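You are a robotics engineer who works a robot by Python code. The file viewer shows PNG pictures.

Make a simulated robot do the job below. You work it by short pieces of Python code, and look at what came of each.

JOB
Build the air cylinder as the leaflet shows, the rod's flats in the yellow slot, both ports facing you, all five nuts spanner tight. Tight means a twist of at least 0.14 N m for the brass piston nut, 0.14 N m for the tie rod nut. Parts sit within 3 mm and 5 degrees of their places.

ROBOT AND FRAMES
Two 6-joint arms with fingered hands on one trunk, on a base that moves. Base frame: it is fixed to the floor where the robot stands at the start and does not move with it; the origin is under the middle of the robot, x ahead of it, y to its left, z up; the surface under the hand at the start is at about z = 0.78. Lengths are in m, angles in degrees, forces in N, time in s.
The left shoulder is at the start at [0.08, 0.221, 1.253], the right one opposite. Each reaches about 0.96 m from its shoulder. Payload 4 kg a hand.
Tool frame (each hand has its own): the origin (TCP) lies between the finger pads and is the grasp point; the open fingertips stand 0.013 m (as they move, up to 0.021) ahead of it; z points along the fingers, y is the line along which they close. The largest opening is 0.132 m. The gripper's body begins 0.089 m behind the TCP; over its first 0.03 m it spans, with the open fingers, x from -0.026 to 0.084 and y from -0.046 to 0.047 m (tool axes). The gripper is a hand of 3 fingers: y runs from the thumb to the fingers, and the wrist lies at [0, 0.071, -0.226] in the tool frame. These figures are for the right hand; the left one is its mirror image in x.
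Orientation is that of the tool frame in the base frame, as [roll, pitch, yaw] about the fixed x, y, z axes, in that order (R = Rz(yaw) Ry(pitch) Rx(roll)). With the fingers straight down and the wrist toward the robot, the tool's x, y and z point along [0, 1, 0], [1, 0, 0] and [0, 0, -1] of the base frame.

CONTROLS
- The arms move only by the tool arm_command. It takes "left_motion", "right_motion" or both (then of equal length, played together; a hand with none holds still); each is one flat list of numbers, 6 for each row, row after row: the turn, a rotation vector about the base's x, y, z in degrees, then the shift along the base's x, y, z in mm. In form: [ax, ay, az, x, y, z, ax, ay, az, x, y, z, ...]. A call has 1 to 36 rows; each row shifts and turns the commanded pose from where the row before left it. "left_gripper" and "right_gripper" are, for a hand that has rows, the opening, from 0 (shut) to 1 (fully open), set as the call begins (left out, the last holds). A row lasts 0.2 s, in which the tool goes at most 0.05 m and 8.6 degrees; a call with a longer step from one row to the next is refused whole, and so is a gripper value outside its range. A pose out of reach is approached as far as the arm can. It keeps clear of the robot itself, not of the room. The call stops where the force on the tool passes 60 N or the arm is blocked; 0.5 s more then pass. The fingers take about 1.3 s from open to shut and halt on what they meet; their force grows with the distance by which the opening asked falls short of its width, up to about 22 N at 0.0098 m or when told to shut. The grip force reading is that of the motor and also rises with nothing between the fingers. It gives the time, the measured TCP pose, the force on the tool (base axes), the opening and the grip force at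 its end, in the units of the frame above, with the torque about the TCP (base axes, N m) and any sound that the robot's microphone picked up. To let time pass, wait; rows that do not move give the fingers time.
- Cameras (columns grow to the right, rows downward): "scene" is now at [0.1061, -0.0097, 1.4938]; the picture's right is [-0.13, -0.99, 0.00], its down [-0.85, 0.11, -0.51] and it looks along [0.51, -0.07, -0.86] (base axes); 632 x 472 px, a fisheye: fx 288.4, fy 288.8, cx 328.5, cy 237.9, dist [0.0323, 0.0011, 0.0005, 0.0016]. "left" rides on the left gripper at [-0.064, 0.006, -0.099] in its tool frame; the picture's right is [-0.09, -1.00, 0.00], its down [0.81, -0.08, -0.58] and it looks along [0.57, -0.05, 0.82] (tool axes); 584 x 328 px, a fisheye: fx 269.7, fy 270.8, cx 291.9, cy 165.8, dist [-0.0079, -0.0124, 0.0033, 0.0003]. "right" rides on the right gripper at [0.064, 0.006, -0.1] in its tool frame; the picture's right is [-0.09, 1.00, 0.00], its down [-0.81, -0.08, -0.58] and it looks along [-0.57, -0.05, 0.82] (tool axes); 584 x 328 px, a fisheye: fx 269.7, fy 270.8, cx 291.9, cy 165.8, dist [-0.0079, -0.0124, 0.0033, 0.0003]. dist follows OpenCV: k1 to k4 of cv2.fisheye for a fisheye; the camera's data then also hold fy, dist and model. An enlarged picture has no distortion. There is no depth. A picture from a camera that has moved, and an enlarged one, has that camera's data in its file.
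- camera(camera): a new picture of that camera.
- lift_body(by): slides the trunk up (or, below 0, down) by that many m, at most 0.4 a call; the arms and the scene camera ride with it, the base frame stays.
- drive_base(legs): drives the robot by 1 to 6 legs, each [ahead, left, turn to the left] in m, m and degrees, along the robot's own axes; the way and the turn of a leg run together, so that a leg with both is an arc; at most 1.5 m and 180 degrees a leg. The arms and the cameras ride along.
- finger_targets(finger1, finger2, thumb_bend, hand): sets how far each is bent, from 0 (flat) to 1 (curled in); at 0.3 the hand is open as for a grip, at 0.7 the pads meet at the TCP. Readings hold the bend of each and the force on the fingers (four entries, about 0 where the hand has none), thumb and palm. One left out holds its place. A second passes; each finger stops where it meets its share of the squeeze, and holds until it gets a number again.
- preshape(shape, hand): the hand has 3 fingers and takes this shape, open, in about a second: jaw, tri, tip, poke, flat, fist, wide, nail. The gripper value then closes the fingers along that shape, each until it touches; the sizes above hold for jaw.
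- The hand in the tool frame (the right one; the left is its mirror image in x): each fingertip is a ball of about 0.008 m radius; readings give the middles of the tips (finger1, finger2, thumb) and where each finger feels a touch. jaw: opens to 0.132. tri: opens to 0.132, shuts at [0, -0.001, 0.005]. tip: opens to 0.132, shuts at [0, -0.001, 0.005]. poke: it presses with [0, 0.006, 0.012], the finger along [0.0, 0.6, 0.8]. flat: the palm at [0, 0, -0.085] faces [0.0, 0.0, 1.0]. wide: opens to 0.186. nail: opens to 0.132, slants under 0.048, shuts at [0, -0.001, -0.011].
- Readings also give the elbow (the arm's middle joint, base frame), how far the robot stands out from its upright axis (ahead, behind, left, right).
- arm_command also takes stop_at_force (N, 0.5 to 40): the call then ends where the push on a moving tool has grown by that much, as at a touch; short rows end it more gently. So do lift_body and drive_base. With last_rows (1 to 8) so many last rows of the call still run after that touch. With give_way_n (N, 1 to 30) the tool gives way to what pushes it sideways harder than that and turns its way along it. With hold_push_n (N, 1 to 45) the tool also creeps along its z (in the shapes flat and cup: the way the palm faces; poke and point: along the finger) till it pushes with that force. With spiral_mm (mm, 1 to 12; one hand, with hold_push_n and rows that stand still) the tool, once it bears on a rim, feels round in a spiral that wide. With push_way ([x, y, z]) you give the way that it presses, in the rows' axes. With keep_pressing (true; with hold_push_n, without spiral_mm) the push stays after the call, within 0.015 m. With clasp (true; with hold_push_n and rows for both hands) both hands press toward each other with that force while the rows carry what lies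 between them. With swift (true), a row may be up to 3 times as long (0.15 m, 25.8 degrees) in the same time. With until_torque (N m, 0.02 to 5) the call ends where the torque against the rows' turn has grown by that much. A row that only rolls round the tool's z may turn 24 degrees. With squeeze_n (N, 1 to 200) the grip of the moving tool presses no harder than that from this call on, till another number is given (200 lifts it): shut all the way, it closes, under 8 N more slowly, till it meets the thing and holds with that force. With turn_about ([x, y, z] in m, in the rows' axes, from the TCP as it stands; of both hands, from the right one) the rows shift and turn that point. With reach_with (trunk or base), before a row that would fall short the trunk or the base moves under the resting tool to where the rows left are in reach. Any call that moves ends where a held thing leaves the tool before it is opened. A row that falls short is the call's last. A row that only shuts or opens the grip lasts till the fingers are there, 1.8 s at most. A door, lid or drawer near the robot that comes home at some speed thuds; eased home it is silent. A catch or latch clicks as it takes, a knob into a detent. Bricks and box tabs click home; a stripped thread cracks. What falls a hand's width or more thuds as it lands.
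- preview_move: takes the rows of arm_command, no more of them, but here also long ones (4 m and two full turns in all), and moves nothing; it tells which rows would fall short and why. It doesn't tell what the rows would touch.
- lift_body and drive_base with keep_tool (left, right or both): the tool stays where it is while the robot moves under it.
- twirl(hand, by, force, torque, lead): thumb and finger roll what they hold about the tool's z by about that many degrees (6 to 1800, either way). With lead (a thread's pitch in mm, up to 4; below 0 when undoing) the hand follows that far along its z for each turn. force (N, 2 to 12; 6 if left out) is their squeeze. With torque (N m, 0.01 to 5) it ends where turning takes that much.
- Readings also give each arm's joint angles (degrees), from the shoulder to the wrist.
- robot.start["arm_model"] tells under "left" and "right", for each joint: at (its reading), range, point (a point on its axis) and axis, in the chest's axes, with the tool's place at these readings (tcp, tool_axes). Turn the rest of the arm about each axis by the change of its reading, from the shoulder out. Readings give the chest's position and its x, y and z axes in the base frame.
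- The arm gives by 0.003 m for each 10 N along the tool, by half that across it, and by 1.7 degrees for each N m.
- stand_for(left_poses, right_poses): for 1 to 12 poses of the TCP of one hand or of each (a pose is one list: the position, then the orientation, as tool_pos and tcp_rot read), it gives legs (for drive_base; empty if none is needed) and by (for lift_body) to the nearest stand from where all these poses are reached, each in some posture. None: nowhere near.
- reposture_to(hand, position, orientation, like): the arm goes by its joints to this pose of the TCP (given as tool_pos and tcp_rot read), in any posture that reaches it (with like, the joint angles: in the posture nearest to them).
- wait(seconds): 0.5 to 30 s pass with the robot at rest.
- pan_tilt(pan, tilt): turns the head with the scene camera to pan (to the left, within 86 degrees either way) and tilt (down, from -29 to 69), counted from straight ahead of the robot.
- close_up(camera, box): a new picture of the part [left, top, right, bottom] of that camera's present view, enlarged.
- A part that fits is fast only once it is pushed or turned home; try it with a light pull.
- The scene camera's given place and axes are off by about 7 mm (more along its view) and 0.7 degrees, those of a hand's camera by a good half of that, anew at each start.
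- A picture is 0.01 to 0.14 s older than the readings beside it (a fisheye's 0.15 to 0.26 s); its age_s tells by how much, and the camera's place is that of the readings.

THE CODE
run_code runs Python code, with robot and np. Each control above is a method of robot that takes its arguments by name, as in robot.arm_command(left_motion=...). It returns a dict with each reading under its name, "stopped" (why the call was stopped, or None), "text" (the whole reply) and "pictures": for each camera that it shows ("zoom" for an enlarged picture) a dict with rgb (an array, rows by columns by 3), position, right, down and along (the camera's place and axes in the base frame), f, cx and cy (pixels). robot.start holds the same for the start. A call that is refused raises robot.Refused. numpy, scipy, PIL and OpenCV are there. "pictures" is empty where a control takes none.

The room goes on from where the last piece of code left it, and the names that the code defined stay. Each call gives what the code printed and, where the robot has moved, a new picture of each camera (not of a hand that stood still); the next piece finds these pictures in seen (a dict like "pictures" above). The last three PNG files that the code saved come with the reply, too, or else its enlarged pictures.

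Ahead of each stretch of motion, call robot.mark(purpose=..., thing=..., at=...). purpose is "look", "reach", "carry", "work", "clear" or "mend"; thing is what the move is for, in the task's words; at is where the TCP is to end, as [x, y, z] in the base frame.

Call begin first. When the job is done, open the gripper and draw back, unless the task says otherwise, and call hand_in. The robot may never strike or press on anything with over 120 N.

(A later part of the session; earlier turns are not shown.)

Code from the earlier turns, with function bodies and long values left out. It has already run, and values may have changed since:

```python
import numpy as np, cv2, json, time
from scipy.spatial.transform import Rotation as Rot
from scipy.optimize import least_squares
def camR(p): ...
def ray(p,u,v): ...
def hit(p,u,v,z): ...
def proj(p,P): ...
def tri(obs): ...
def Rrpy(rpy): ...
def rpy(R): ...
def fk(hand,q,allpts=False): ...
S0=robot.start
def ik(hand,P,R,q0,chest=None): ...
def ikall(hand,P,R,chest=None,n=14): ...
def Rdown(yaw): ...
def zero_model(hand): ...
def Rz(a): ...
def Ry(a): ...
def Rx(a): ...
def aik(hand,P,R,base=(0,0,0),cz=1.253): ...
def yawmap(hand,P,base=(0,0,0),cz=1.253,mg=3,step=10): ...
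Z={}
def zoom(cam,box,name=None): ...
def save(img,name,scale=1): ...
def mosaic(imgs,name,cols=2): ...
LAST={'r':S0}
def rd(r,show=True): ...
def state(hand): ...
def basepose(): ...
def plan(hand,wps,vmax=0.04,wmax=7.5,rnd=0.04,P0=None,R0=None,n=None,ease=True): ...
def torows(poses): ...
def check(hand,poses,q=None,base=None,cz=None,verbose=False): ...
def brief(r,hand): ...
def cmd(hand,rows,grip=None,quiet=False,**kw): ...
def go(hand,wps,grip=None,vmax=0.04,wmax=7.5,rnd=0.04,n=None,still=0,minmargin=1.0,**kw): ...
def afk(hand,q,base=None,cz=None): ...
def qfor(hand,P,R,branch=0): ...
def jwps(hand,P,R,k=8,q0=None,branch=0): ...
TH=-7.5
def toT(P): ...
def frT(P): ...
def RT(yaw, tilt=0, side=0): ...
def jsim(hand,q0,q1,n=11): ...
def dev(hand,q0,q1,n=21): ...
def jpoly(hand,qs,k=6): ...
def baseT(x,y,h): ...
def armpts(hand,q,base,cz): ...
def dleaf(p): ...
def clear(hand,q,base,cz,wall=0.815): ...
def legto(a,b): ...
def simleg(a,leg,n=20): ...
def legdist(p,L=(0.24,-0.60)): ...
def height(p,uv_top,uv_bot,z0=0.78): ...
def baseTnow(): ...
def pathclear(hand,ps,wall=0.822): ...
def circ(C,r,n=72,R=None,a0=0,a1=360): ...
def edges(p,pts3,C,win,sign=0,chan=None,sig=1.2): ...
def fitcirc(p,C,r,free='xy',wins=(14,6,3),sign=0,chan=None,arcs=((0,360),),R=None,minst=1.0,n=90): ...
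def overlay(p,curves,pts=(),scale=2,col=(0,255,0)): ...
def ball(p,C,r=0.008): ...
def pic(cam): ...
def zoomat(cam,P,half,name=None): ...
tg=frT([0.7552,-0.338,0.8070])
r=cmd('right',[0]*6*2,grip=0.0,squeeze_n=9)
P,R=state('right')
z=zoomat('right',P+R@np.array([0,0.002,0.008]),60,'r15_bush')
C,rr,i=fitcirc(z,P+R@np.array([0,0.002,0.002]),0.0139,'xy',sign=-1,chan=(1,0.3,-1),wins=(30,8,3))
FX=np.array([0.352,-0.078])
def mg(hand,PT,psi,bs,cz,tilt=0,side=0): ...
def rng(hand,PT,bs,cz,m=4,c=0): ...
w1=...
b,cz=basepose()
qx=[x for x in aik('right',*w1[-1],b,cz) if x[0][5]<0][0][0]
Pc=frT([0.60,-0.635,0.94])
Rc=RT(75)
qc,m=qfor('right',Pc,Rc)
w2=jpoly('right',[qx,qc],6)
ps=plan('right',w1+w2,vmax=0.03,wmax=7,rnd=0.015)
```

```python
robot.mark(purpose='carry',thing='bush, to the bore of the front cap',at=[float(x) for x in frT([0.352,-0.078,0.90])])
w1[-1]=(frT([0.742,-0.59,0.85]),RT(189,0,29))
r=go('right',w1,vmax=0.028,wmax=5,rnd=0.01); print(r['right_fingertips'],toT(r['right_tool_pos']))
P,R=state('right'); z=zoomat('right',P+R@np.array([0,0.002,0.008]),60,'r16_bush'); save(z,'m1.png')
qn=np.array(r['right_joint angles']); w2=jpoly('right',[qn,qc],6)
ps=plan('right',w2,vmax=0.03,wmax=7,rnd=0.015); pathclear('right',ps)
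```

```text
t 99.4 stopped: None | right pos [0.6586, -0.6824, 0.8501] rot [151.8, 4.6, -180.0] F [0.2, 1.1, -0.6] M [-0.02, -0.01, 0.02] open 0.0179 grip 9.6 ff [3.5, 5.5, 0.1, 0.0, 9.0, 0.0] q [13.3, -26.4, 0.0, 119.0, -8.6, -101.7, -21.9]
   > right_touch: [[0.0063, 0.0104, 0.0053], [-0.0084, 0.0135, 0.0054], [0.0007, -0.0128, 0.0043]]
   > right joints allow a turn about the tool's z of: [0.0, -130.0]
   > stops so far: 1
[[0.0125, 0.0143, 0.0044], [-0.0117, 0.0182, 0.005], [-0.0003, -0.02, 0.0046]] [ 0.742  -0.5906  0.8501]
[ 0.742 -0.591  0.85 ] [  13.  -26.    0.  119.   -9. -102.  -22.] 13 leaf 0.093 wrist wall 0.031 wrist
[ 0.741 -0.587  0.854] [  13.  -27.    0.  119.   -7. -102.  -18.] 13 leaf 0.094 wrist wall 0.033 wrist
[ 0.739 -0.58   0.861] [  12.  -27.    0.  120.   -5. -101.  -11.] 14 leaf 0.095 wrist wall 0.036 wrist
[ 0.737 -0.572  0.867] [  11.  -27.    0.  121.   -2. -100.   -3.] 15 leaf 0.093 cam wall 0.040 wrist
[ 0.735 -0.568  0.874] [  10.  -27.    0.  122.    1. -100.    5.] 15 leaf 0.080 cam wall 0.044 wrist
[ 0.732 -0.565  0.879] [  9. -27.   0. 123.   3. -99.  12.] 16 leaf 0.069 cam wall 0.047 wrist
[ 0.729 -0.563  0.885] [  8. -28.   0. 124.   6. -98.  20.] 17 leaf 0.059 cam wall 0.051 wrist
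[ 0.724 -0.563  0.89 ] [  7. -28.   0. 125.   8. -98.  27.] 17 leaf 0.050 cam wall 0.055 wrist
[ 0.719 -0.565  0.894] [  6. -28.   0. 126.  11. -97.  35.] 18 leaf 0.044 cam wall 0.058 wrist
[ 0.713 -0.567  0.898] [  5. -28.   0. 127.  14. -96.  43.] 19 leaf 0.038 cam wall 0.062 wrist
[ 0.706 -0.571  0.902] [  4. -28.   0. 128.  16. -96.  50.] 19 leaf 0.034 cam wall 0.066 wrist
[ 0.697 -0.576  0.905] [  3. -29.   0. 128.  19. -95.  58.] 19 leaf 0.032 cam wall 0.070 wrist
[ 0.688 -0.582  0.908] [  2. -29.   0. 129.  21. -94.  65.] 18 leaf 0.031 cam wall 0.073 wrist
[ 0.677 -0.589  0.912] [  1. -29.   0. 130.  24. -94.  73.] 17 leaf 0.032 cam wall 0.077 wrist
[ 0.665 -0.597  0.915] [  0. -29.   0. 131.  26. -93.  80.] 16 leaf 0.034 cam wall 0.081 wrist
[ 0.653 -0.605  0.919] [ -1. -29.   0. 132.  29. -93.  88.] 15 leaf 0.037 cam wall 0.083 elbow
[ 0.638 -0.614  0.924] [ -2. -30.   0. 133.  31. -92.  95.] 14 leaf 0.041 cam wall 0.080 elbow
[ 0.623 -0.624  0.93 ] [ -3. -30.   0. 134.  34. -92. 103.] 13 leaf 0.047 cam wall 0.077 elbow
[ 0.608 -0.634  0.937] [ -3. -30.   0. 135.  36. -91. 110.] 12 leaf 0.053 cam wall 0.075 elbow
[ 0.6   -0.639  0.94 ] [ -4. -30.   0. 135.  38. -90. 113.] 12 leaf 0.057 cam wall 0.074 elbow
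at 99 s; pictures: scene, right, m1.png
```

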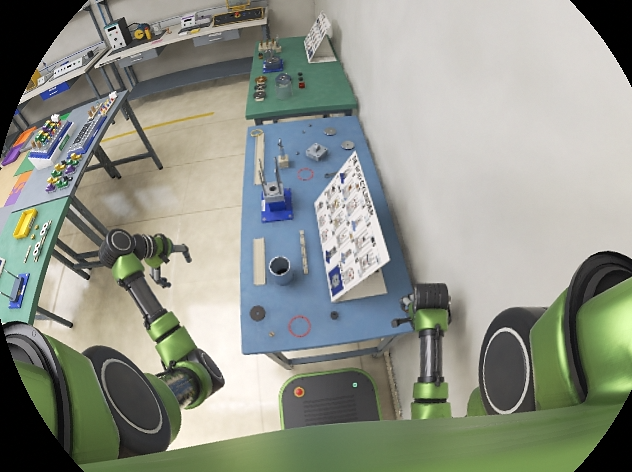

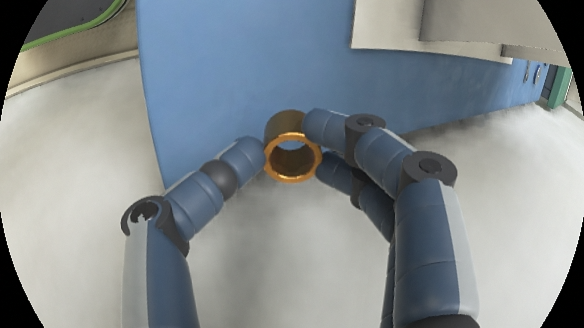

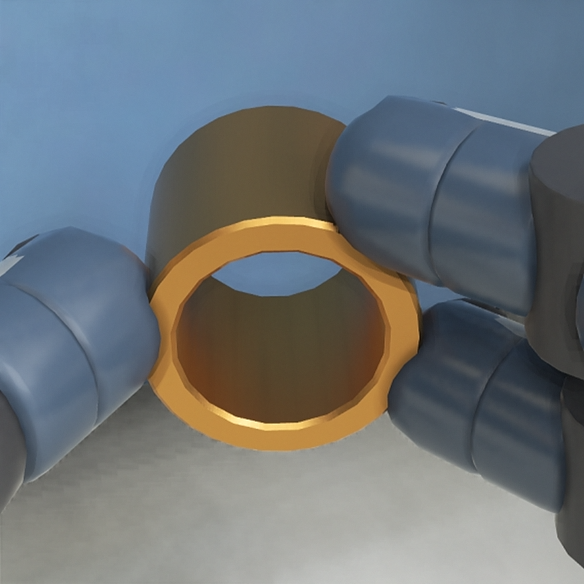

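```python
def fitbody(p,C,Rb,feats,free='xyzab',wins=(10,5,2.5),minst=0.8,prior=None):
    """feats: list of dict(z,r,arcs,sign,chan,xy); body frame Rb at C; a,b tilts about body x,y; c spin"""
    C=np.array(C,float); Rb=np.array(Rb,float)
    def pts(C,Rb):
        out=[]
        for f in feats:
            c=C+Rb@np.array([*f.get('xy',(0,0)),f['z']])
            for a,b in f.get('arcs',((0,360),)): out.append((circ(c,f['r'],max(int(f.get('n',90)*(b-a)/360),6),Rb,a,b),c,f))
        return out
    for win in wins:
        E=[edges(p,P,c,min(win,f.get('maxwin',99)),f.get('sign',0),f.get('chan')) for P,c,f in pts(C,Rb)]
        e=np.vstack([x[0] for x in E]); st=np.concatenate([x[1] for x in E]); nr=np.vstack([x[2] for x in E]); ok=st>minst
        def unpack(x):
            d=np.zeros(3); w=np.zeros(3)
            for k,v in zip(free,x):
                if k in 'xyz': d['xyz'.index(k)]=v/1000
                else: w['abc'.index(k)]=np.radians(v)
            return C+Rb@d,Rb@Rot.from_rotvec(w).as_matrix()
        def fn(x):
            c,R=unpack(x); return np.sum((proj(p,np.vstack([q[0] for q in pts(c,R)]))-e)*nr,1)[ok]
        s=least_squares(fn,np.zeros(len(free)),loss='cauchy',f_scale=max(win/6,0.6)); C,Rb=unpack(s.x)
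    return C,Rb,dict(med=round(float(np.median(np.abs(s.fun))),2),n=int(ok.sum()),inl=int((np.abs(s.fun)<1).sum())),[q[0] for q in pts(C,Rb)]
def bushpose(name=None):
    P,R=state('right'); z=zoomat('right',P+R@np.array([0,0.002,0.008]),60,name)
    feats=[dict(z=0.0005,r=0.0139,arcs=((-65,20),(140,215)),sign=-1,chan=(1,0.3,-1)),dict(z=0.0245,r=0.0139,arcs=((-75,10),)),dict(z=0.0005,r=0.0102,arcs=((-50,50),)),dict(z=0.0245,r=0.0102,arcs=((155,205),))]
    C0=hit_tool(z,283,335,0.003)
    C,Rb,i,cv=fitbody(z,C0,R,feats,wins=(14,7,3))
    print('bush top in tool',R.T@(C-P),'axis',R.T@Rb[:,2],'bottom',R.T@(C+Rb[:,2]*0.025-P),i)
    return z,C,Rb,cv
def hit_tool(p,u,v,zt,hand='right'):
    P,R=p.get('tool',state(hand)); d=ray(p,u,v); o=np.array(p['position']); return o+d*(zt-(o-P)@R[:,2])/(d@R[:,2])
z,C,Rb,cv=bushpose(); save(overlay(z,cv,scale=1),'m1.png')
r=go('right',w2,vmax=0.03,wmax=7,rnd=0.015)
if not r['stopped']:
    r=rd(robot.lift_body(by=0.065)); print(r['chest position'],r['right_tool_pos'],r['left_tool_pos'],r['right_opening'])
A=baseTnow(); B=(0.40,-0.99,82); Cc=(-0.12,-0.78,25); D=(-0.12,-0.3,5); E=(-0.02,-0.078,0)
legs=[legto(A,B),legto(B,Cc),legto(Cc,D),legto(D,E)]; print(np.round(legs,3))
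pp=simleg(A,legs[0],5)+simleg(B,legs[1],8)+simleg(Cc,legs[2],8)+simleg(D,legs[3],5)
for p in pp:
    bs=baseT(*p); print(np.round(p,2),round(legdist(p,(0.265,-0.62)),3),'R',toT(afk('right',LAST['r']['right_joint angles'],bs,1.523)[0]),clear('right',LAST['r']['right_joint angles'],bs,1.523),'L',toT(afk('left',LAST['r']['left_joint angles'],bs,1.523)[0]))
```

```text
bush top in tool [-0.0015  0.0008  0.0018] axis [ 0.024  -0.0274  0.9993] bottom [-0.0009  0.0001  0.0268] {'med': 0.21, 'n': 93, 'inl': 87}
t 104.6 stopped: None | right pos [0.5111, -0.7119, 0.9393] rot [179.7, -0.3, 67.3] F [0.9, 0.1, -0.7] M [0.0, 0.03, 0.0] open 0.0168 grip 9.3 ff [3.4, 5.8, 0.1, 0.0, 8.5, 0.0] q [-4.3, -30.3, 0.0, 135.2, 37.1, -89.4, 113.8]
   > right_touch: [[0.007, 0.0088, 0.0052], [-0.0099, 0.0109, 0.005], [0.0, -0.0132, 0.005]]
   > right joints allow a turn about the tool's z of: [40.0, -30.0]
   > stops so far: 1
t 105.9 stopped: None
[0.3338, -0.9715, 1.5229] [0.5116, -0.7112, 1.0041] [0.0082, -0.4357, 1.0557] 0.0168
[[ -0.074   0.052  -7.551]
 [ -0.146   0.566 -57.   ]
 [  0.125   0.466 -20.   ]
 [  0.11    0.217  -5.   ]]
[ 0.45 -0.93 88.04] 0.053 R [ 0.5966 -0.6564  1.0046] leaf 0.099 cam wall 0.079 elbow L [ 0.0652 -0.436   1.056 ]
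[ 0.44 -0.95 86.53] 0.063 R [ 0.5927 -0.6748  1.0046] leaf 0.114 cam wall 0.092 elbow L [ 0.0674 -0.4405  1.056 ]
[ 0.42 -0.96 85.02] 0.073 R [ 0.5884 -0.6931  1.0046] leaf 0.130 cam wall 0.103 wrist L [ 0.0695 -0.445   1.056 ]
[ 0.41 -0.98 83.51] 0.083 R [ 0.5837 -0.7113  1.0046] leaf 0.147 cam wall 0.108 wrist L [ 0.0714 -0.4496  1.056 ]
[ 0.4  -0.99 82.  ] 0.093 R [ 0.5784 -0.7294  1.0046] leaf 0.165 cam wall 0.114 wrist L [ 0.0732 -0.4543  1.056 ]
[ 0.33 -0.99 74.88] 0.09 R [ 0.5364 -0.7573  1.0046] leaf 0.205 cam wall 0.160 wrist L [ 0.0692 -0.4216  1.056 ]
[ 0.25 -0.99 67.75] 0.09 R [ 0.4912 -0.7798  1.0046] leaf 0.246 cam wall 0.211 wrist L [ 0.0693 -0.3888  1.056 ]
[ 0.18 -0.97 60.62] 0.094 R [ 0.4436 -0.7964  1.0046] leaf 0.285 cam wall 0.265 wrist L [ 0.0734 -0.3561  1.056 ]
[ 0.11 -0.95 53.5 ] 0.101 R [ 0.3943 -0.8071  1.0046] leaf 0.322 cam wall 0.321 wrist L [ 0.0816 -0.3243  1.056 ]
[ 0.05 -0.92 46.38] 0.112 R [ 0.344  -0.8116  1.0046] leaf 0.356 cam wall 0.379 wrist L [ 0.0937 -0.2937  1.056 ]
[-0.01 -0.88 39.25] 0.126 R [ 0.2936 -0.8098  1.0046] leaf 0.389 cam wall 0.439 wrist L [ 0.1094 -0.2648  1.056 ]
[-0.07 -0.83 32.12] 0.142 R [ 0.2438 -0.8017  1.0046] leaf 0.420 cam wall 0.487 cam L [ 0.1286 -0.2381  1.056 ]
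[-0.12 -0.78 25.  ] 0.162 R [ 0.1954 -0.7876  1.0046] leaf 0.448 cam wall 0.534 cam L [ 0.151 -0.214  1.056]
[-0.13 -0.72 22.5 ] 0.148 R [ 0.1859 -0.7419  1.0046] leaf 0.431 cam wall 0.544 cam L [ 0.1666 -0.1669  1.056 ]
[-0.14 -0.66 20.  ] 0.135 R [ 0.1781 -0.6956  1.0046] leaf 0.417 cam wall 0.551 cam L [ 0.1839 -0.1204  1.056 ]
[-0.14 -0.6  17.5 ] 0.125 R [ 0.1723 -0.6491  1.0046] leaf 0.405 cam wall 0.557 cam L [ 0.2032 -0.0747  1.056 ]
[-0.14 -0.54 15.  ] 0.116 R [ 0.1686 -0.6024  1.0046] leaf 0.395 cam wall 0.561 cam L [ 0.2245 -0.0299  1.056 ]
[-0.14 -0.48 12.5 ] 0.11 R [ 0.1669 -0.5555  1.0046] leaf 0.389 cam wall 0.563 cam L [0.2477 0.014  1.056 ]
[-0.14 -0.42 10.  ] 0.108 R [ 0.1672 -0.5087  1.0046] leaf 0.386 cam wall 0.563 cam L [0.2728 0.0568 1.056 ]
[-0.13 -0.36  7.5 ] 0.119 R [ 0.1696 -0.4618  1.0046] leaf 0.384 cam wall 0.561 cam L [0.2997 0.0985 1.056 ]
[-0.12 -0.3   5.  ] 0.142 R [ 0.1741 -0.4152  1.0046] leaf 0.381 cam wall 0.557 cam L [0.3285 0.1389 1.056 ]
[-0.1  -0.25  4.  ] 0.159 R [ 0.1905 -0.3752  1.0046] leaf 0.367 cam wall 0.541 cam L [0.3545 0.1761 1.056 ]
[-0.08 -0.21  3.  ] 0.183 R [ 0.2075 -0.3356  1.0046] leaf 0.353 cam wall 0.525 cam L [0.3812 0.2128 1.056 ]
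[-0.06 -0.17  2.  ] 0.211 R [ 0.2253 -0.2962  1.0046] leaf 0.338 cam wall 0.507 cam L [0.4085 0.2491 1.056 ]
[-0.04 -0.12  1.  ] 0.243 R [ 0.2438 -0.2571  1.0046] leaf 0.322 cam wall 0.489 cam L [0.4365 0.2849 1.056 ]
[-0.02 -0.08  0.  ] 0.278 R [ 0.2629 -0.2184  1.0046] leaf 0.306 cam wall 0.470 cam L [0.465  0.3201 1.056 ]
at 106 s; pictures: scene, right, left, m1.png
```

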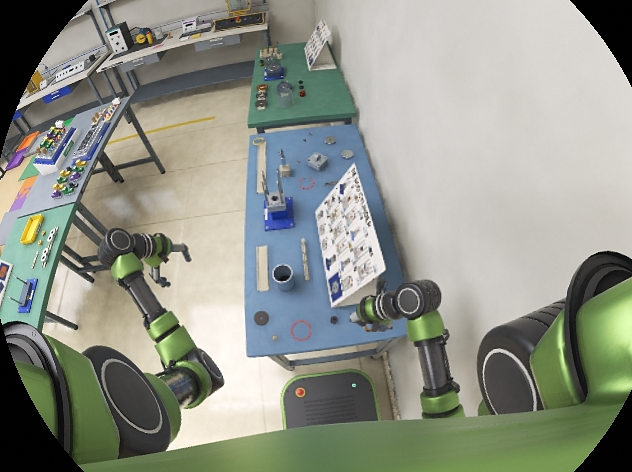

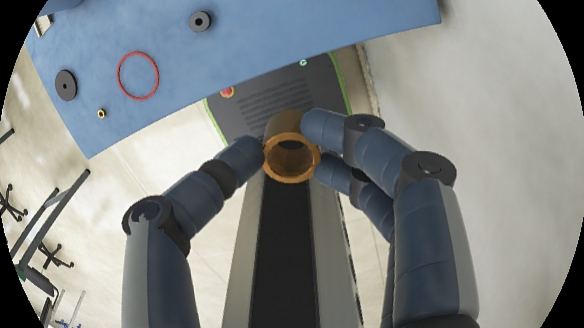

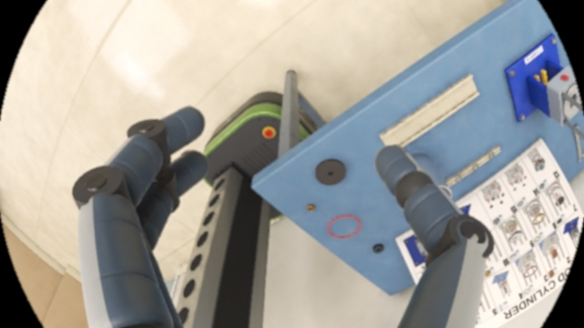

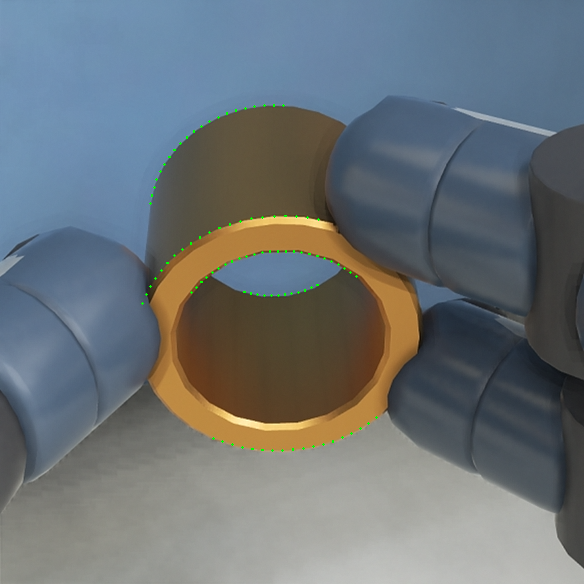

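```python
print(LAST['r']['right_fingertips'],LAST['r']['right_touch'],LAST['r']['right_opening'],LAST['r']['right_bend'])
z,C,Rb,cv=bushpose(); save(overlay(z,cv,scale=1),'m1.png')
```

```text
[[0.0128, 0.0128, 0.0044], [-0.012, 0.0181, 0.0049], [0.0003, -0.0196, 0.005]] [[0.0071, 0.0086, 0.0046], [-0.0098, 0.0116, 0.0057], [-0.0001, -0.0141, 0.0044]] 0.0168 [0.67, 0.64, 0.64]
bush top in tool [-0.0012  0.0004  0.0014] axis [-0.0156 -0.0695  0.9975] bottom [-0.0016 -0.0013  0.0263] {'med': 0.89, 'n': 60, 'inl': 31}
at 106 s; pictures: m1.png
```

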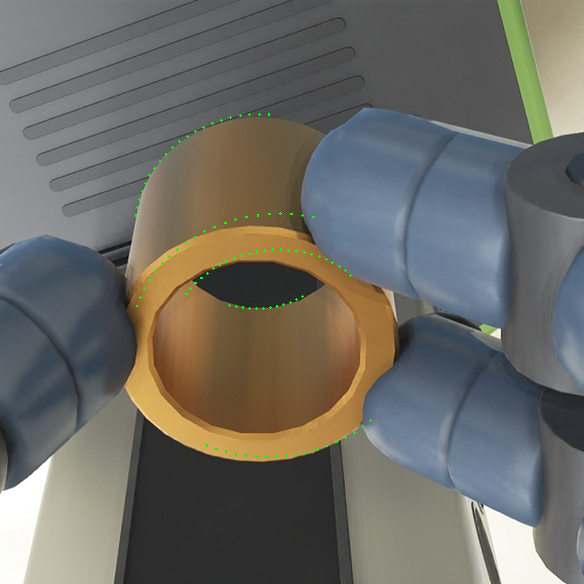

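```python
MOUNT={}
for h in ['left','right']:
    p=S0['pictures'][h]; Rt=Rrpy(S0[h+'_tcp_rot']); MOUNT[h]=(Rt.T@(np.array(p['position'])-np.array(S0[h+'_tool_pos'])),Rt.T@camR(p)); print(h,MOUNT[h][0],MOUNT[h][1].T.round(4).tolist())
def toolof(p,hand):
    t,Rm=MOUNT[hand]; R=camR(p)@Rm.T; return np.array(p['position'])-R@t,R
def zoomat(cam,P,half,name=None,tool=False):
    p=pic(cam)
    if tool: Pt,Rt=toolof(p,cam); P=Pt+Rt@np.array(P)
    u,v=proj(p,P); H,W=p['rgb'].shape[:2]
    hu=min(half,u,W-u); hv=min(half,v,H-v)
    if hu<1 or hv<1: raise RuntimeError('out of view %s %s'%(u,v))
    z=zoom(cam,[u-hu,v-hv,u+hu,v+hv],name)
    if cam!='scene': z['tool']=toolof(z,cam)
    return z
def bushpose(name=None):
    z=zoomat('right',[0,0.002,0.008],60,name,tool=True); P,R=z['tool']
    feats=[dict(z=0.0005,r=0.0139,arcs=((-55,15),(140,215)),sign=-1,chan=(1,0.3,-1)),dict(z=0.0245,r=0.0139,arcs=((-75,10),)),dict(z=0.0005,r=0.0102,arcs=((-40,40),)),dict(z=0.0245,r=0.0102,arcs=((155,205),))]
    C,Rb,i,cv=fitbody(z,P+R@np.array([-0.0015,0.0008,0.0018]),R,feats,wins=(14,7,3))
    print('bush top in tool',R.T@(C-P),'axis',R.T@Rb[:,2],'bottom',R.T@(C+Rb[:,2]*0.025-P),i)
    return z,C,Rb,cv
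z,C,Rb,cv=bushpose(); save(overlay(z,cv,scale=1),'m1.png'); print(z['tool'][0],state('right')[0])
```

```text
left [-0.0643  0.0049 -0.0991] [[-0.093, -0.9957, 0.0002], [0.814, -0.0762, -0.5758], [0.5733, -0.0534, 0.8176]]
right [ 0.065   0.0046 -0.0993] [[-0.0933, 0.9956, 0.0004], [-0.8148, -0.0761, -0.5747], [-0.5721, -0.0539, 0.8184]]
bush top in tool [-0.0027 -0.0023  0.002 ] axis [0.0104 0.0113 0.9999] bottom [-0.0024 -0.002   0.027 ] {'med': 0.27, 'n': 87, 'inl': 80}
[ 0.5125 -0.7109  1.0048] [ 0.5116 -0.7112  1.0041]
at 106 s; pictures: m1.png
```

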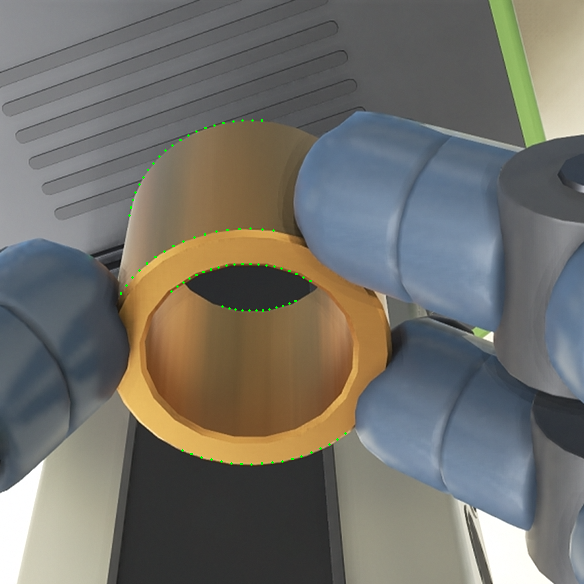

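```python
for k,v in Z.items():
    if 'tool' in v and k[0]=='r':
        P,R=v['tool']; print(k,R.T@(np.array(v['position'])-P),(Rot.from_matrix((R.T@camR(v))@MOUNT['right'][1].T).as_rotvec(degrees=True)).round(2))
MOUNT['right']=(np.array([0.064,0.006,-0.0997]),MOUNT['right'][1]); MOUNT['left']=(np.array([-0.064,0.006,-0.0993]),MOUNT['left'][1])
feats=[dict(z=0.0005,r=0.0139,arcs=((-55,15),(140,215)),sign=-1,chan=(1,0.3,-1)),dict(z=0.0245,r=0.0139,arcs=((-75,10),)),dict(z=0.0005,r=0.0102,arcs=((-40,40),))]
for zz in [Z['r15_bush'],Z['r16_bush'],z]:
    P,R=toolof(zz,'right'); C,Rb,i,cv=fitbody(zz,P+R@np.array([-0.003,-0.0005,0.0018]),R,feats,wins=(20,14,7,3)); print(R.T@(C-P),R.T@Rb[:,2],i)
```

```text
r12_oring [ 0.0656  0.0058 -0.0987] [ 0.03 -0.13 -0.09]
r12_bump [ 0.0656  0.0058 -0.0987] [ 0.03 -0.13 -0.09]
r13_oring [ 0.0654  0.0079 -0.1017] [0.16 0.   0.02]
r13_brass [ 0.0654  0.0079 -0.1017] [0.16 0.   0.02]
r13_cord [ 0.0654  0.0079 -0.1017] [0.16 0.   0.02]
r14_bush [ 0.0667  0.0065 -0.0997] [-0.07  0.07 -0.22]
r15_bush [ 0.0649  0.0061 -0.1004] [ 0.02 -0.07  0.21]
r16_bush [ 0.0662  0.0068 -0.0996] [-0.14  0.11 -0.04]
[-0.0022 -0.0002 -0.0013] [ 0.0394 -0.0282  0.9988] {'med': 0.44, 'n': 67, 'inl': 55}
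[-0.0039 -0.0003  0.0016] [ 0.0228 -0.0296  0.9993] {'med': 0.23, 'n': 76, 'inl': 72}
[-0.0037 -0.0009  0.0017] [0.0102 0.0104 0.9999] {'med': 0.25, 'n': 75, 'inl': 67}
at 106 s; pictures: none, as the robot has not moved
```

```python
MOUNT['right']=(np.array([0.0655,0.0062,-0.0998]),MOUNT['right'][1])
robot.mark(purpose='carry',thing='bush, to the bore of the front cap',at=[float(x) for x in frT([0.263,-0.218,1.005])])
A=baseTnow(); Cc=(-0.11,-0.80,25); E=(-0.02,-0.078,0); B=(0.38,-0.99,80); D=(-0.11,-0.38,6)
legs=[legto(A,B),legto(B,Cc),legto(Cc,D),legto(D,E)]
print(min(legdist(p,(0.265,-0.62)) for p in simleg(B,legs[1])+simleg(Cc,legs[2])+simleg(D,legs[3])))
r=rd(robot.drive_base(legs=legs)); brief(r,'right'); print(baseTnow(),r['right_fingertips'])
```

```text
0.0886413211442949
t 114.8 stopped: None
t 114.8 stopped: None | right pos [0.2325, -0.2475, 1.0046] rot [179.8, -0.3, -22.2] F [-0.8, -0.7, -0.9] M [0.0, 0.0, -0.03] open 0.0191 grip 8.8 ff [4.2, 6.2, 0.0, 0.0, 9.6, 0.1] q [-4.2, -30.2, 0.0, 135.2, 37.1, -89.6, 113.7]
   > right_touch: [[0.0078, 0.0081, 0.0052], [-0.0085, 0.0116, 0.0042], [-0.0005, -0.0125, 0.0041]]
   > stops so far: 1
   > cut short: leg 2
(np.float64(-0.022178695900992085), np.float64(-0.07876877854422444), np.float64(0.14047200266397564)) [[0.0128, 0.0128, 0.0044], [-0.012, 0.0181, 0.0049], [-0.0004, -0.0199, 0.0039]]
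at 115 s; pictures: scene, right, left
```

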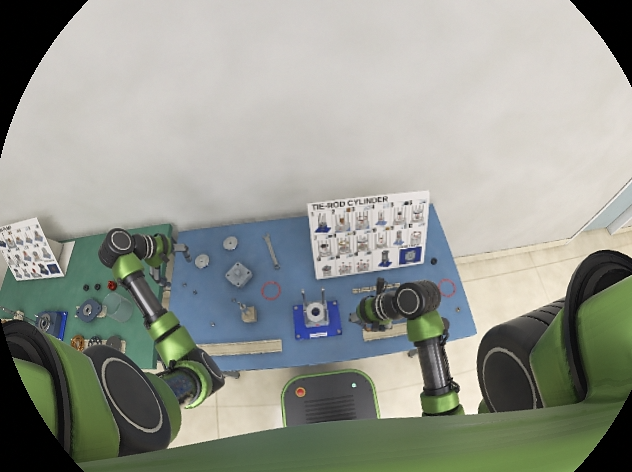

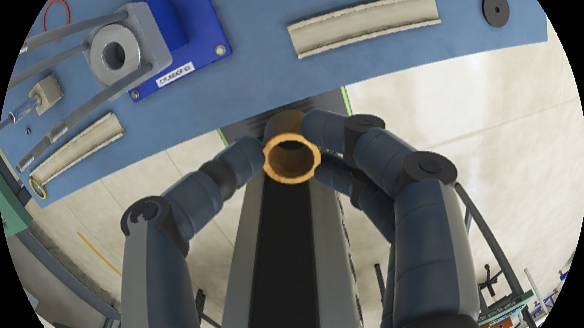

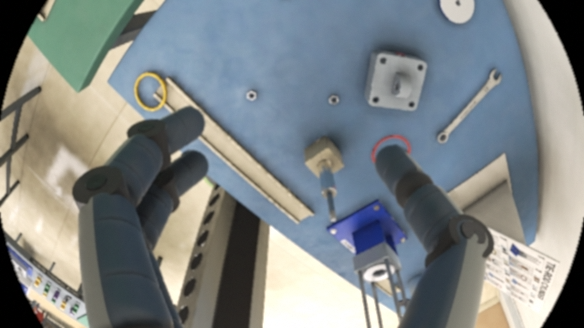

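```python
a=zoom('right',[10,0,235,150],'r17_fix'); b=zoomat('right',frT([0.352,-0.078,0.877]),38,'r17_spig'); c=zoomat('scene',frT([0.352,-0.078,0.90]),30,'s17_fix'); d=zoom('left',[320,195,425,328],'l17_fix')
mosaic([a,b,c,d],'m1.png')
a=zoomat('left',frT([0.544,0.19,0.80]),42,'l17_cap'); b=zoomat('left',frT([0.388,0.154,0.86]),50,'l17_rod'); c=zoomat('left',frT([0.252,0.411,0.79]),30,'l17_yel'); d=zoomat('left',frT([0.64,0.068,0.785]),50,'l17_span')
mosaic([a,b,c,d],'m2.png')
```

```text
at 115 s; pictures: m1.png, m2.png
```

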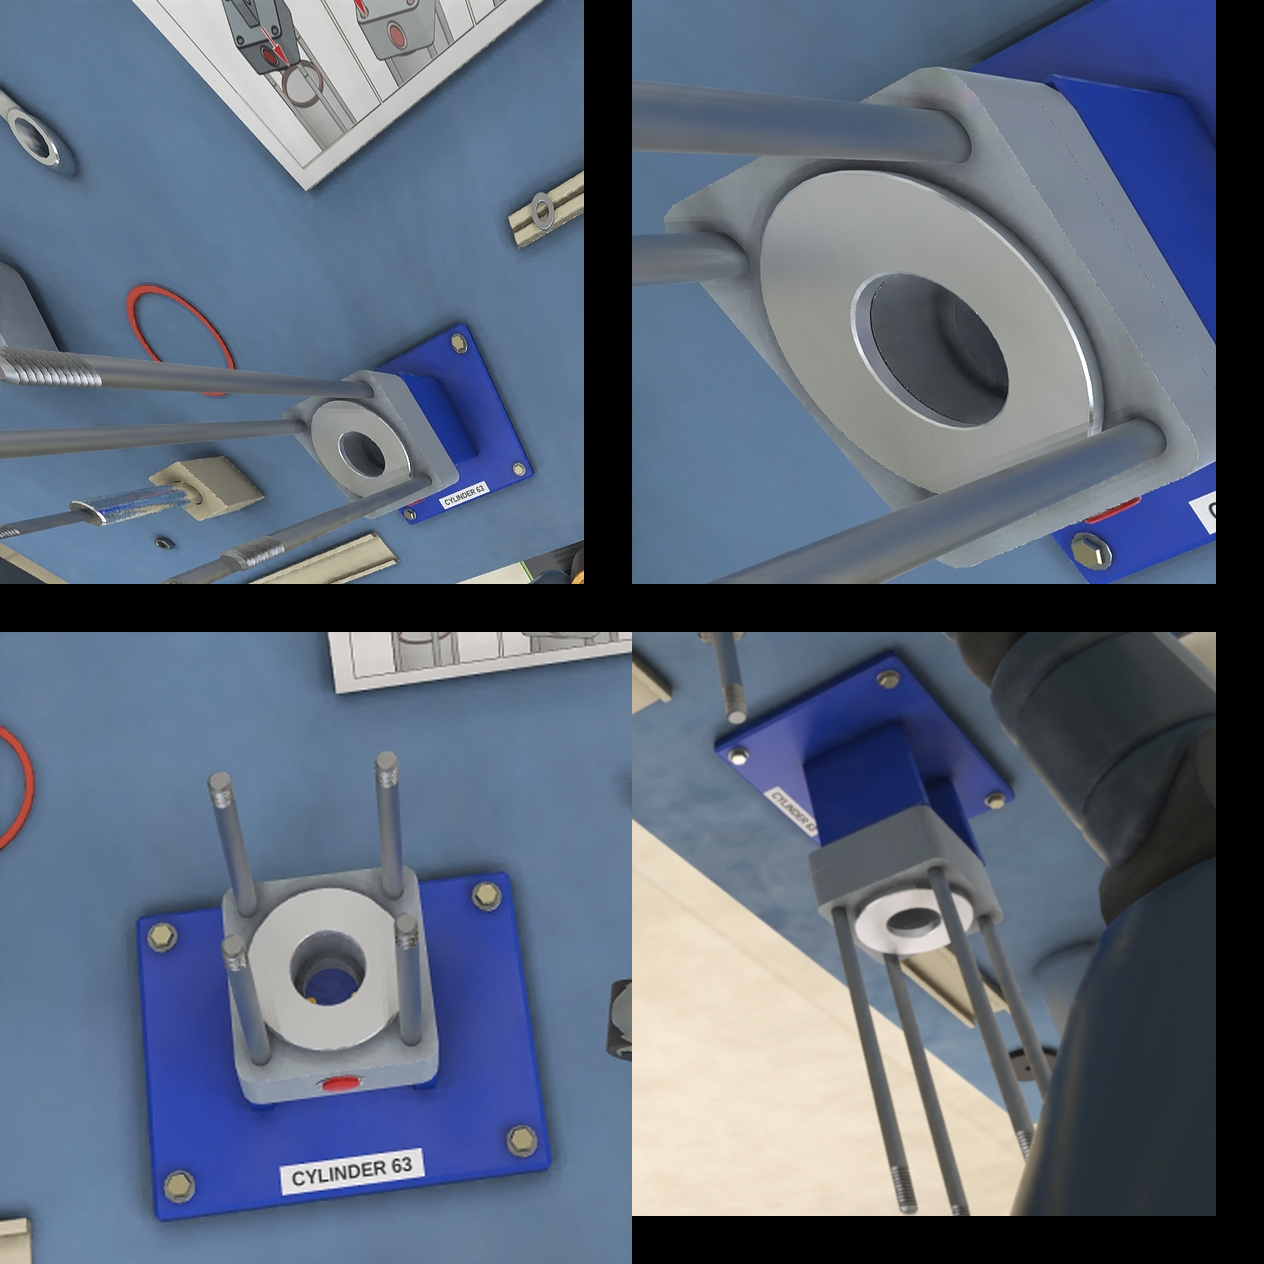

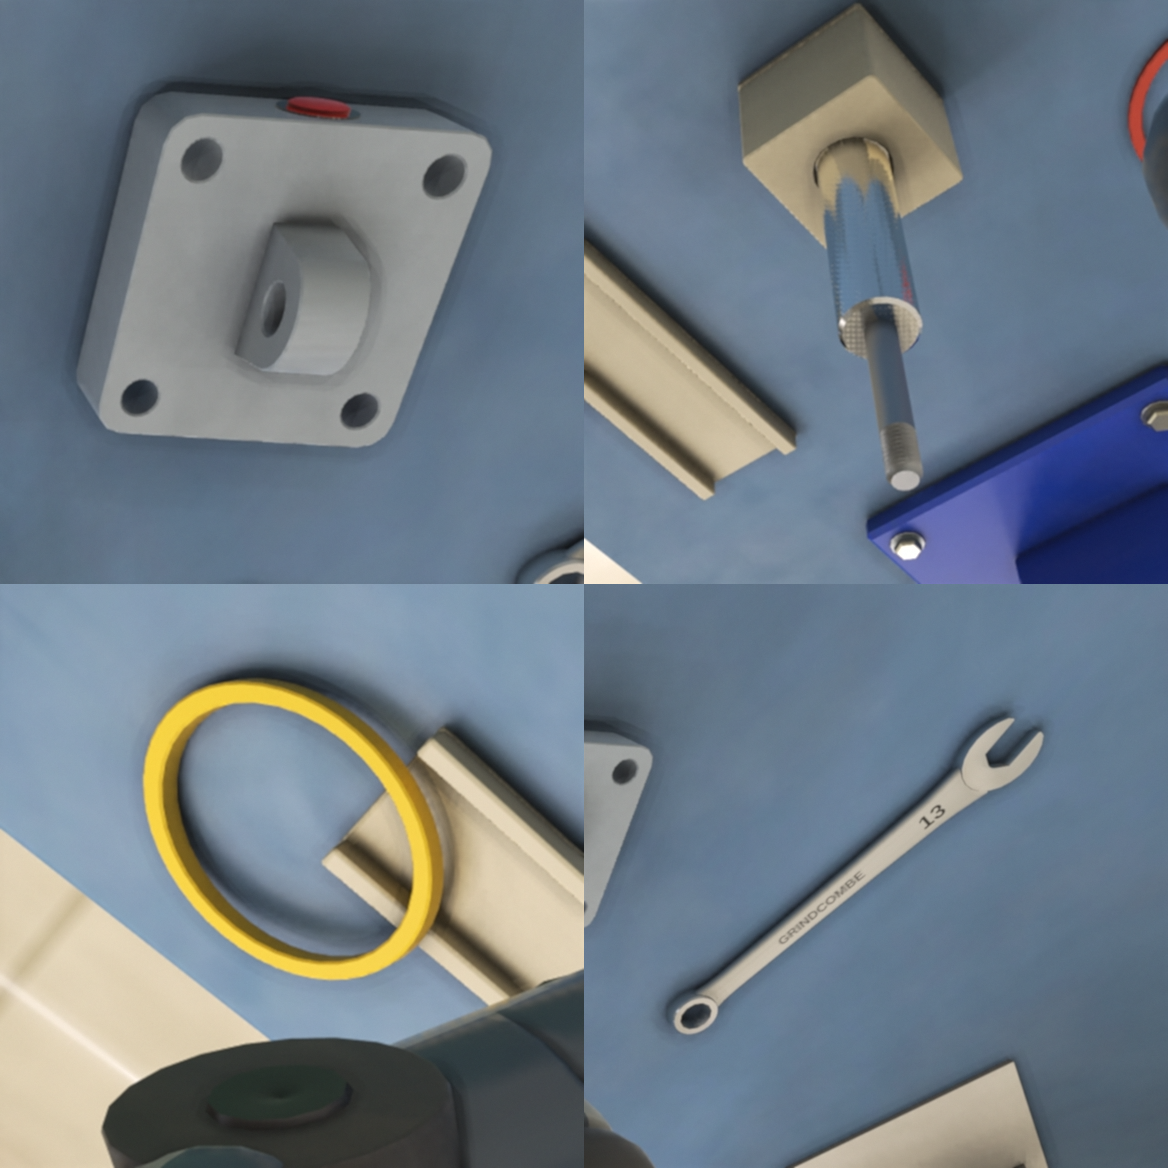

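```python
zs=Z['r17_spig']; ss=Z['s17_fix']; lf=Z['l17_fix']; rf=Z['r17_fix']
for h in [0.872,0.877,0.882]:
    C1,r1,i1=fitcirc(zs,hit(zs,298,350,h),0.0155,'xyr',wins=(10,5,2.5)); 
    C2,r2,i2=fitcirc(zs,C1,0.031,'xyr',wins=(12,5,2.5),arcs=((10,30),(60,120),(150,200),(240,300),(330,350)))
    C3,r3,i3=fitcirc(ss,hit(ss,328,335,h),0.0155,'xyr',wins=(6,3,2))
    print(h,toT(C1),round(r1,4),i1['inl'],toT(C2),round(r2,4),i2['inl'],'scene',toT(C3),round(r3,4))
X,res=tri([(zs,*proj(zs,C1)),(ss,*proj(ss,C3)),(lf,282,290)]); print(toT(X),res)
X,res=tri([(zs,*proj(zs,C1)),(lf,282,290)]); print(toT(X),res)
tops={'FL':[(ss,233,312),(lf,277,577)],'BL':[(ss,219,148)],'FR':[(ss,406,290),(rf,229,562)],'BR':[(ss,386,128),(rf,6,366)]}
for k,o in tops.items():
    if len(o)>1: X,res=tri(o); print(k,toT(X),res)
    print(k,toT(hit(*o[0],1.005)))
print('rod top',toT(tri([(Z['l17_rod'],321,480),(Z['s0_rod'],243,186),(Z['s2_rod'],263,188)])[0]),'shoulder',toT(tri([(Z['l17_rod'],297,328),(Z['s0_rod'],279,258),(Z['s2_rod'],294,244)])[0]),'block top',toT(tri([(Z['l17_rod'],270,170),(Z['s0_rod'],321,350),(Z['s2_rod'],332,312)])[0]))
```

```text
0.872 [ 0.3549 -0.0617  0.872 ] 0.0153 90 [ 0.3549 -0.0618  0.872 ] 0.0331 46 scene [ 0.3491 -0.0799  0.872 ] 0.0145
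0.877 [ 0.3542 -0.0655  0.877 ] 0.0149 89 [ 0.3542 -0.0655  0.877 ] 0.0324 46 scene [ 0.3476 -0.08    0.877 ] 0.0144
0.882 [ 0.3536 -0.0693  0.882 ] 0.0146 89 [ 0.3535 -0.0693  0.882 ] 0.0317 46 scene [ 0.3461 -0.08    0.882 ] 0.0143
[ 0.35   -0.0774  0.8866] [0.0045 0.0057 0.0024]
[ 0.3531 -0.0738  0.8878] [0.0003 0.0003]
FL [ 0.3201 -0.0523  1.0137] [0.0019 0.0019]
FL [ 0.3211 -0.0511  1.005 ]
BL [ 0.3779 -0.0512  1.005 ]
FR [ 0.3211 -0.1069  1.0191] [0.0043 0.0043]
FR [ 0.3211 -0.108   1.005 ]
BR [ 0.3755 -0.1082  1.018 ] [0.0028 0.0028]
BR [ 0.3777 -0.1081  1.005 ]
rod top [0.3882 0.1544 0.9272] shoulder [0.3894 0.1547 0.8782] block top [0.3898 0.1549 0.8117]
at 115 s; pictures: none, as the robot has not moved
```

```python
FXc=np.array([0.353,-0.075])
robot.mark(purpose='carry',thing='bush, into the bore of the front cap',at=[float(x) for x in frT([*FXc,0.905])])
w=[(frT([0.30,-0.165,1.06]),RT(-9)),(frT([FXc[0]+0.002,FXc[1],1.066]),RT(0)),(frT([FXc[0]+0.002,FXc[1],1.052]),RT(0))]
r=go('right',w,vmax=0.03,wmax=4,rnd=0.015)
a=zoom('right',[170,0,410,200],'r18_all'); b=zoomat('right',frT([*FXc,0.888]),40,'r18_spig'); P,R=state('right')
c=zoomat('left',P+[0,0,0.0],45,'l18'); d=zoomat('scene',P+[0,0,0.0],40,'s18')
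mosaic([a,b,c,d],'m1.png')
```

```text
t 116.9 stopped: None | right pos [0.3436, -0.1203, 1.0502] rot [179.7, 0.2, -7.5] F [-0.5, -0.9, 0.1] M [0.03, -0.03, 0.0] open 0.019 grip 8.9 ff [3.6, 6.4, 0.0, 0.1, 8.8, 0.0] q [-27.3, -3.8, 0.0, 122.7, 34.8, -96.6, 128.6]
   > right_touch: [[0.0073, 0.0084, 0.0052], [-0.0092, 0.0123, 0.0049], [-0.0007, -0.0134, 0.0041]]
   > right joints allow a turn about the tool's z of: [40.0, -30.0]
   > stops so far: 1
Traceback (most recent call last):
  File "code75", line 7, in <module>
    c=zoomat('left',P+[0,0,0.0],45,'l18'); d=zoomat('scene',P+[0,0,0.0],40,'s18')
  File "code70", line 12, in zoomat
    if hu<1 or hv<1: raise RuntimeError('out of view %s %s'%(u,v))
                     ^^^^^^^^^^^^^^^^^^^^^^^^^^^^^^^^^^^^^^^^^^^^^
RuntimeError: out of view 396.35600893094784 350.49635600012476
at 117 s; pictures: scene, right, 242_zoom.png, 244_zoom.png
```

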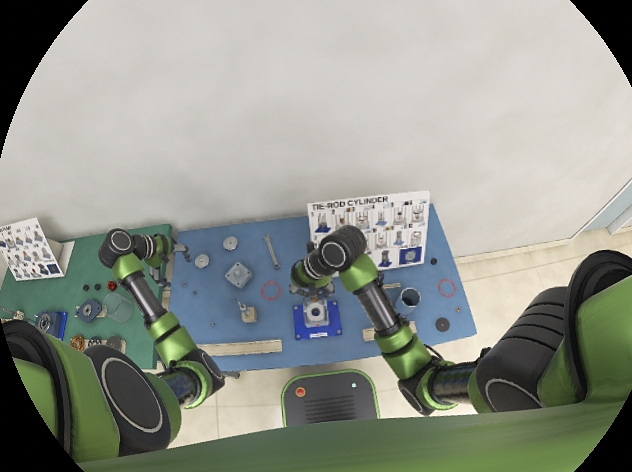

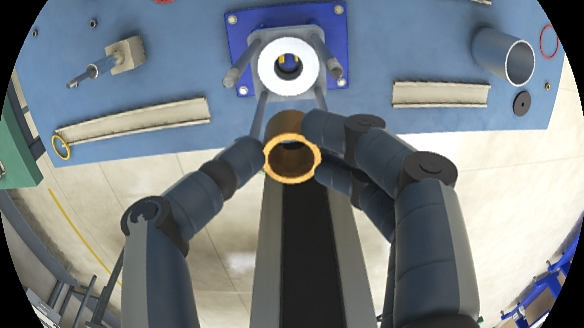

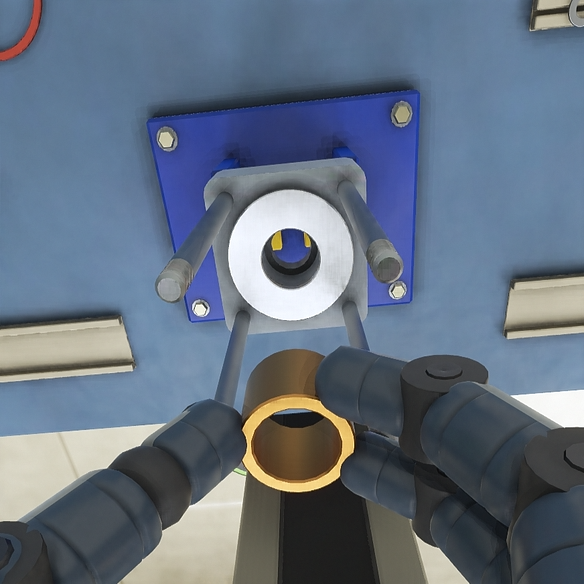

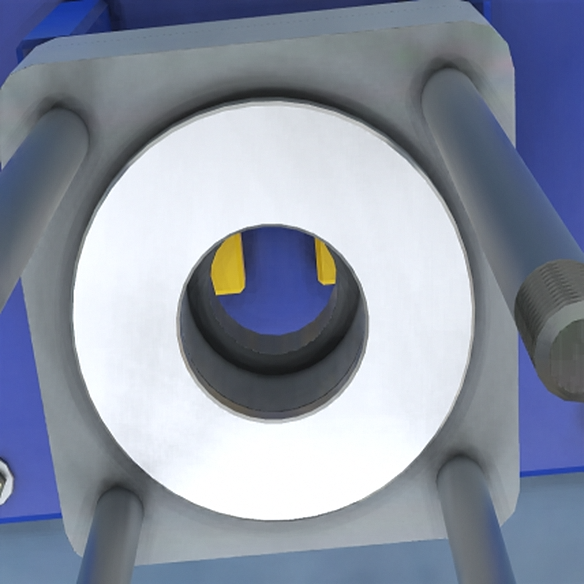

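```python
z18=Z['r18_spig']; za=Z['r18_all']
C4,r4,i4=fitcirc(z18,hit(z18,273,310,0.888),0.0305,'xyr',wins=(12,5,2.5),sign=-1); print(toT(C4),r4,i4)
C5,r5,i5=fitcirc(z18,C4,0.0145,'xyr',wins=(8,4,2.5),sign=1); print(toT(C5),r5,i5)
C1,r1,i1=fitcirc(zs,hit(zs,298,350,0.888),0.0143,'xyr',wins=(10,5,2.5)); print(toT(C1),r1)
X,res=tri([(zs,*proj(zs,C1)),(z18,*proj(z18,C5)),(lf,282,290)]); print('bore',toT(X),res)
def show(p,name,scale=2): save(p,name,scale)
t1=zoomat('right',hit(za,170,287,1.017),16,'r18_BL'); t2=zoomat('right',hit(za,387,266,1.017),16,'r18_BR')
mosaic([t1,t2,overlay(z18,[circ(C4,r4),circ(C5,r5)],scale=1),zoomat('scene',frT([*FXc,0.95]),40,'s18')],'m1.png')
for nm,uv in dict(BL=(170,287),BR=(387,266)).items():
    for h in (1.01,1.017,1.025): print(nm,toT(hit(za,*uv,h)))
print('feet',[toT(hit(z18,u,v,0.883)) for u,v in [(62,127),(448,90),(119,507),(463,477)]])
```

```text
[ 0.3517 -0.0719  0.888 ] 0.030794008449321276 {'rms': 0.28, 'n': 81, 'inl': 73}
[ 0.3518 -0.0718  0.888 ] 0.014457569731077364 {'rms': 0.4, 'n': 78, 'inl': 61}
[ 0.3527 -0.0738  0.888 ] 0.014216155450581597
bore [ 0.3528 -0.0728  0.888 ] [0.0008 0.0014 0.001 ]
BL [ 0.3784 -0.0421  1.01  ]
BL [ 0.3804 -0.044   1.017 ]
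BL [ 0.3826 -0.0461  1.025 ]
BR [ 0.3783 -0.1011  1.01  ]
BR [ 0.3802 -0.1001  1.017 ]
BR [ 0.3825 -0.0989  1.025 ]
feet [array([ 0.3812, -0.0438,  0.883 ]), array([ 0.3806, -0.1004,  0.883 ]), array([ 0.3239, -0.0433,  0.883 ]), array([ 0.3234, -0.1004,  0.883 ])]
at 117 s; pictures: m1.png
```

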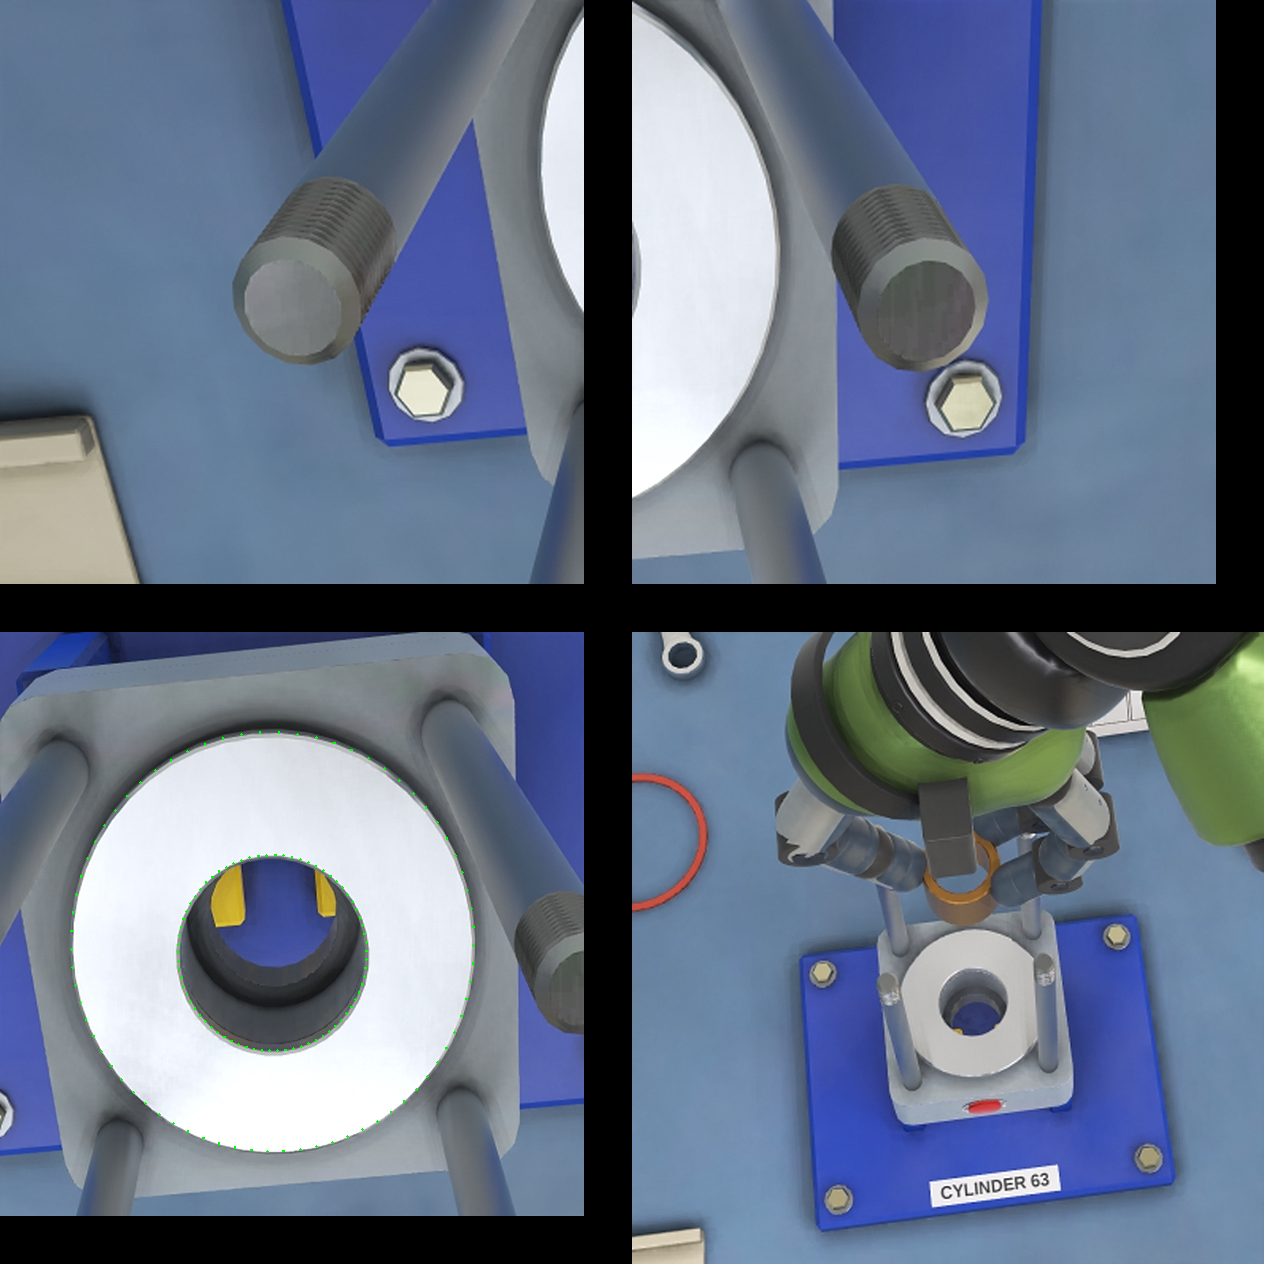

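```python
FXc=np.array([0.352,-0.0723]); ZS=0.888; ZT=1.017
z,C,Rb,cv=bushpose(); P,R=z['tool']; off=R.T@(C+Rb[:,2]*0.025-P); print(off)
Rg=RT(-4); tg=frT([*FXc,0.91])-Rg@off
Pp,Rp=toolof(z18,'right'); Pm,Rm=state('right'); print('pose by picture vs reading',Pp-Pm)
tg=tg-(Pp-Pm)
r=go('right',[(np.array([tg[0],tg[1],1.04]),Rg)],n=2,quiet=True)
r=cmd('right',[0,0,0,0,0,-(1.04-tg[2])*1000/20]*20,stop_at_force=3); print(toT(r['right_tool_pos']))
def bore_vs_bush():
    z=zoomat('right',[0,0,0.03],75,tool=True); return z
z=bore_vs_bush(); save(z,'m1.png',2)
```

```text
bush top in tool [-0.002  -0.0003  0.0012] axis [ 0.0083 -0.006   0.9999] bottom [-0.0018 -0.0005  0.0262] {'med': 0.28, 'n': 85, 'inl': 72}
[-0.0018 -0.0005  0.0262]
pose by picture vs reading [-0.0035  0.0005  0.0031]
t 122.6 stopped: None | right pos [0.3442, -0.1204, 0.9347] rot [-179.8, -0.3, -11.3] F [0.2, 0.9, 0.2] M [0.02, 0.01, 0.02] open 0.019 grip 9.0 ff [3.7, 6.4, 0.1, 0.0, 8.9, 0.0] q [-27.4, -8.5, 0.0, 107.4, 34.3, -77.3, 120.1]
   > right_touch: [[0.0088, 0.0093, 0.0056], [-0.0093, 0.012, 0.0042], [-0.0003, -0.0129, 0.0047]]
   > right joints allow a turn about the tool's z of: [40.0, -60.0]
   > stops so far: 1
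[ 0.357  -0.0744  0.9347]
at 123 s; pictures: scene, right, m1.png
```

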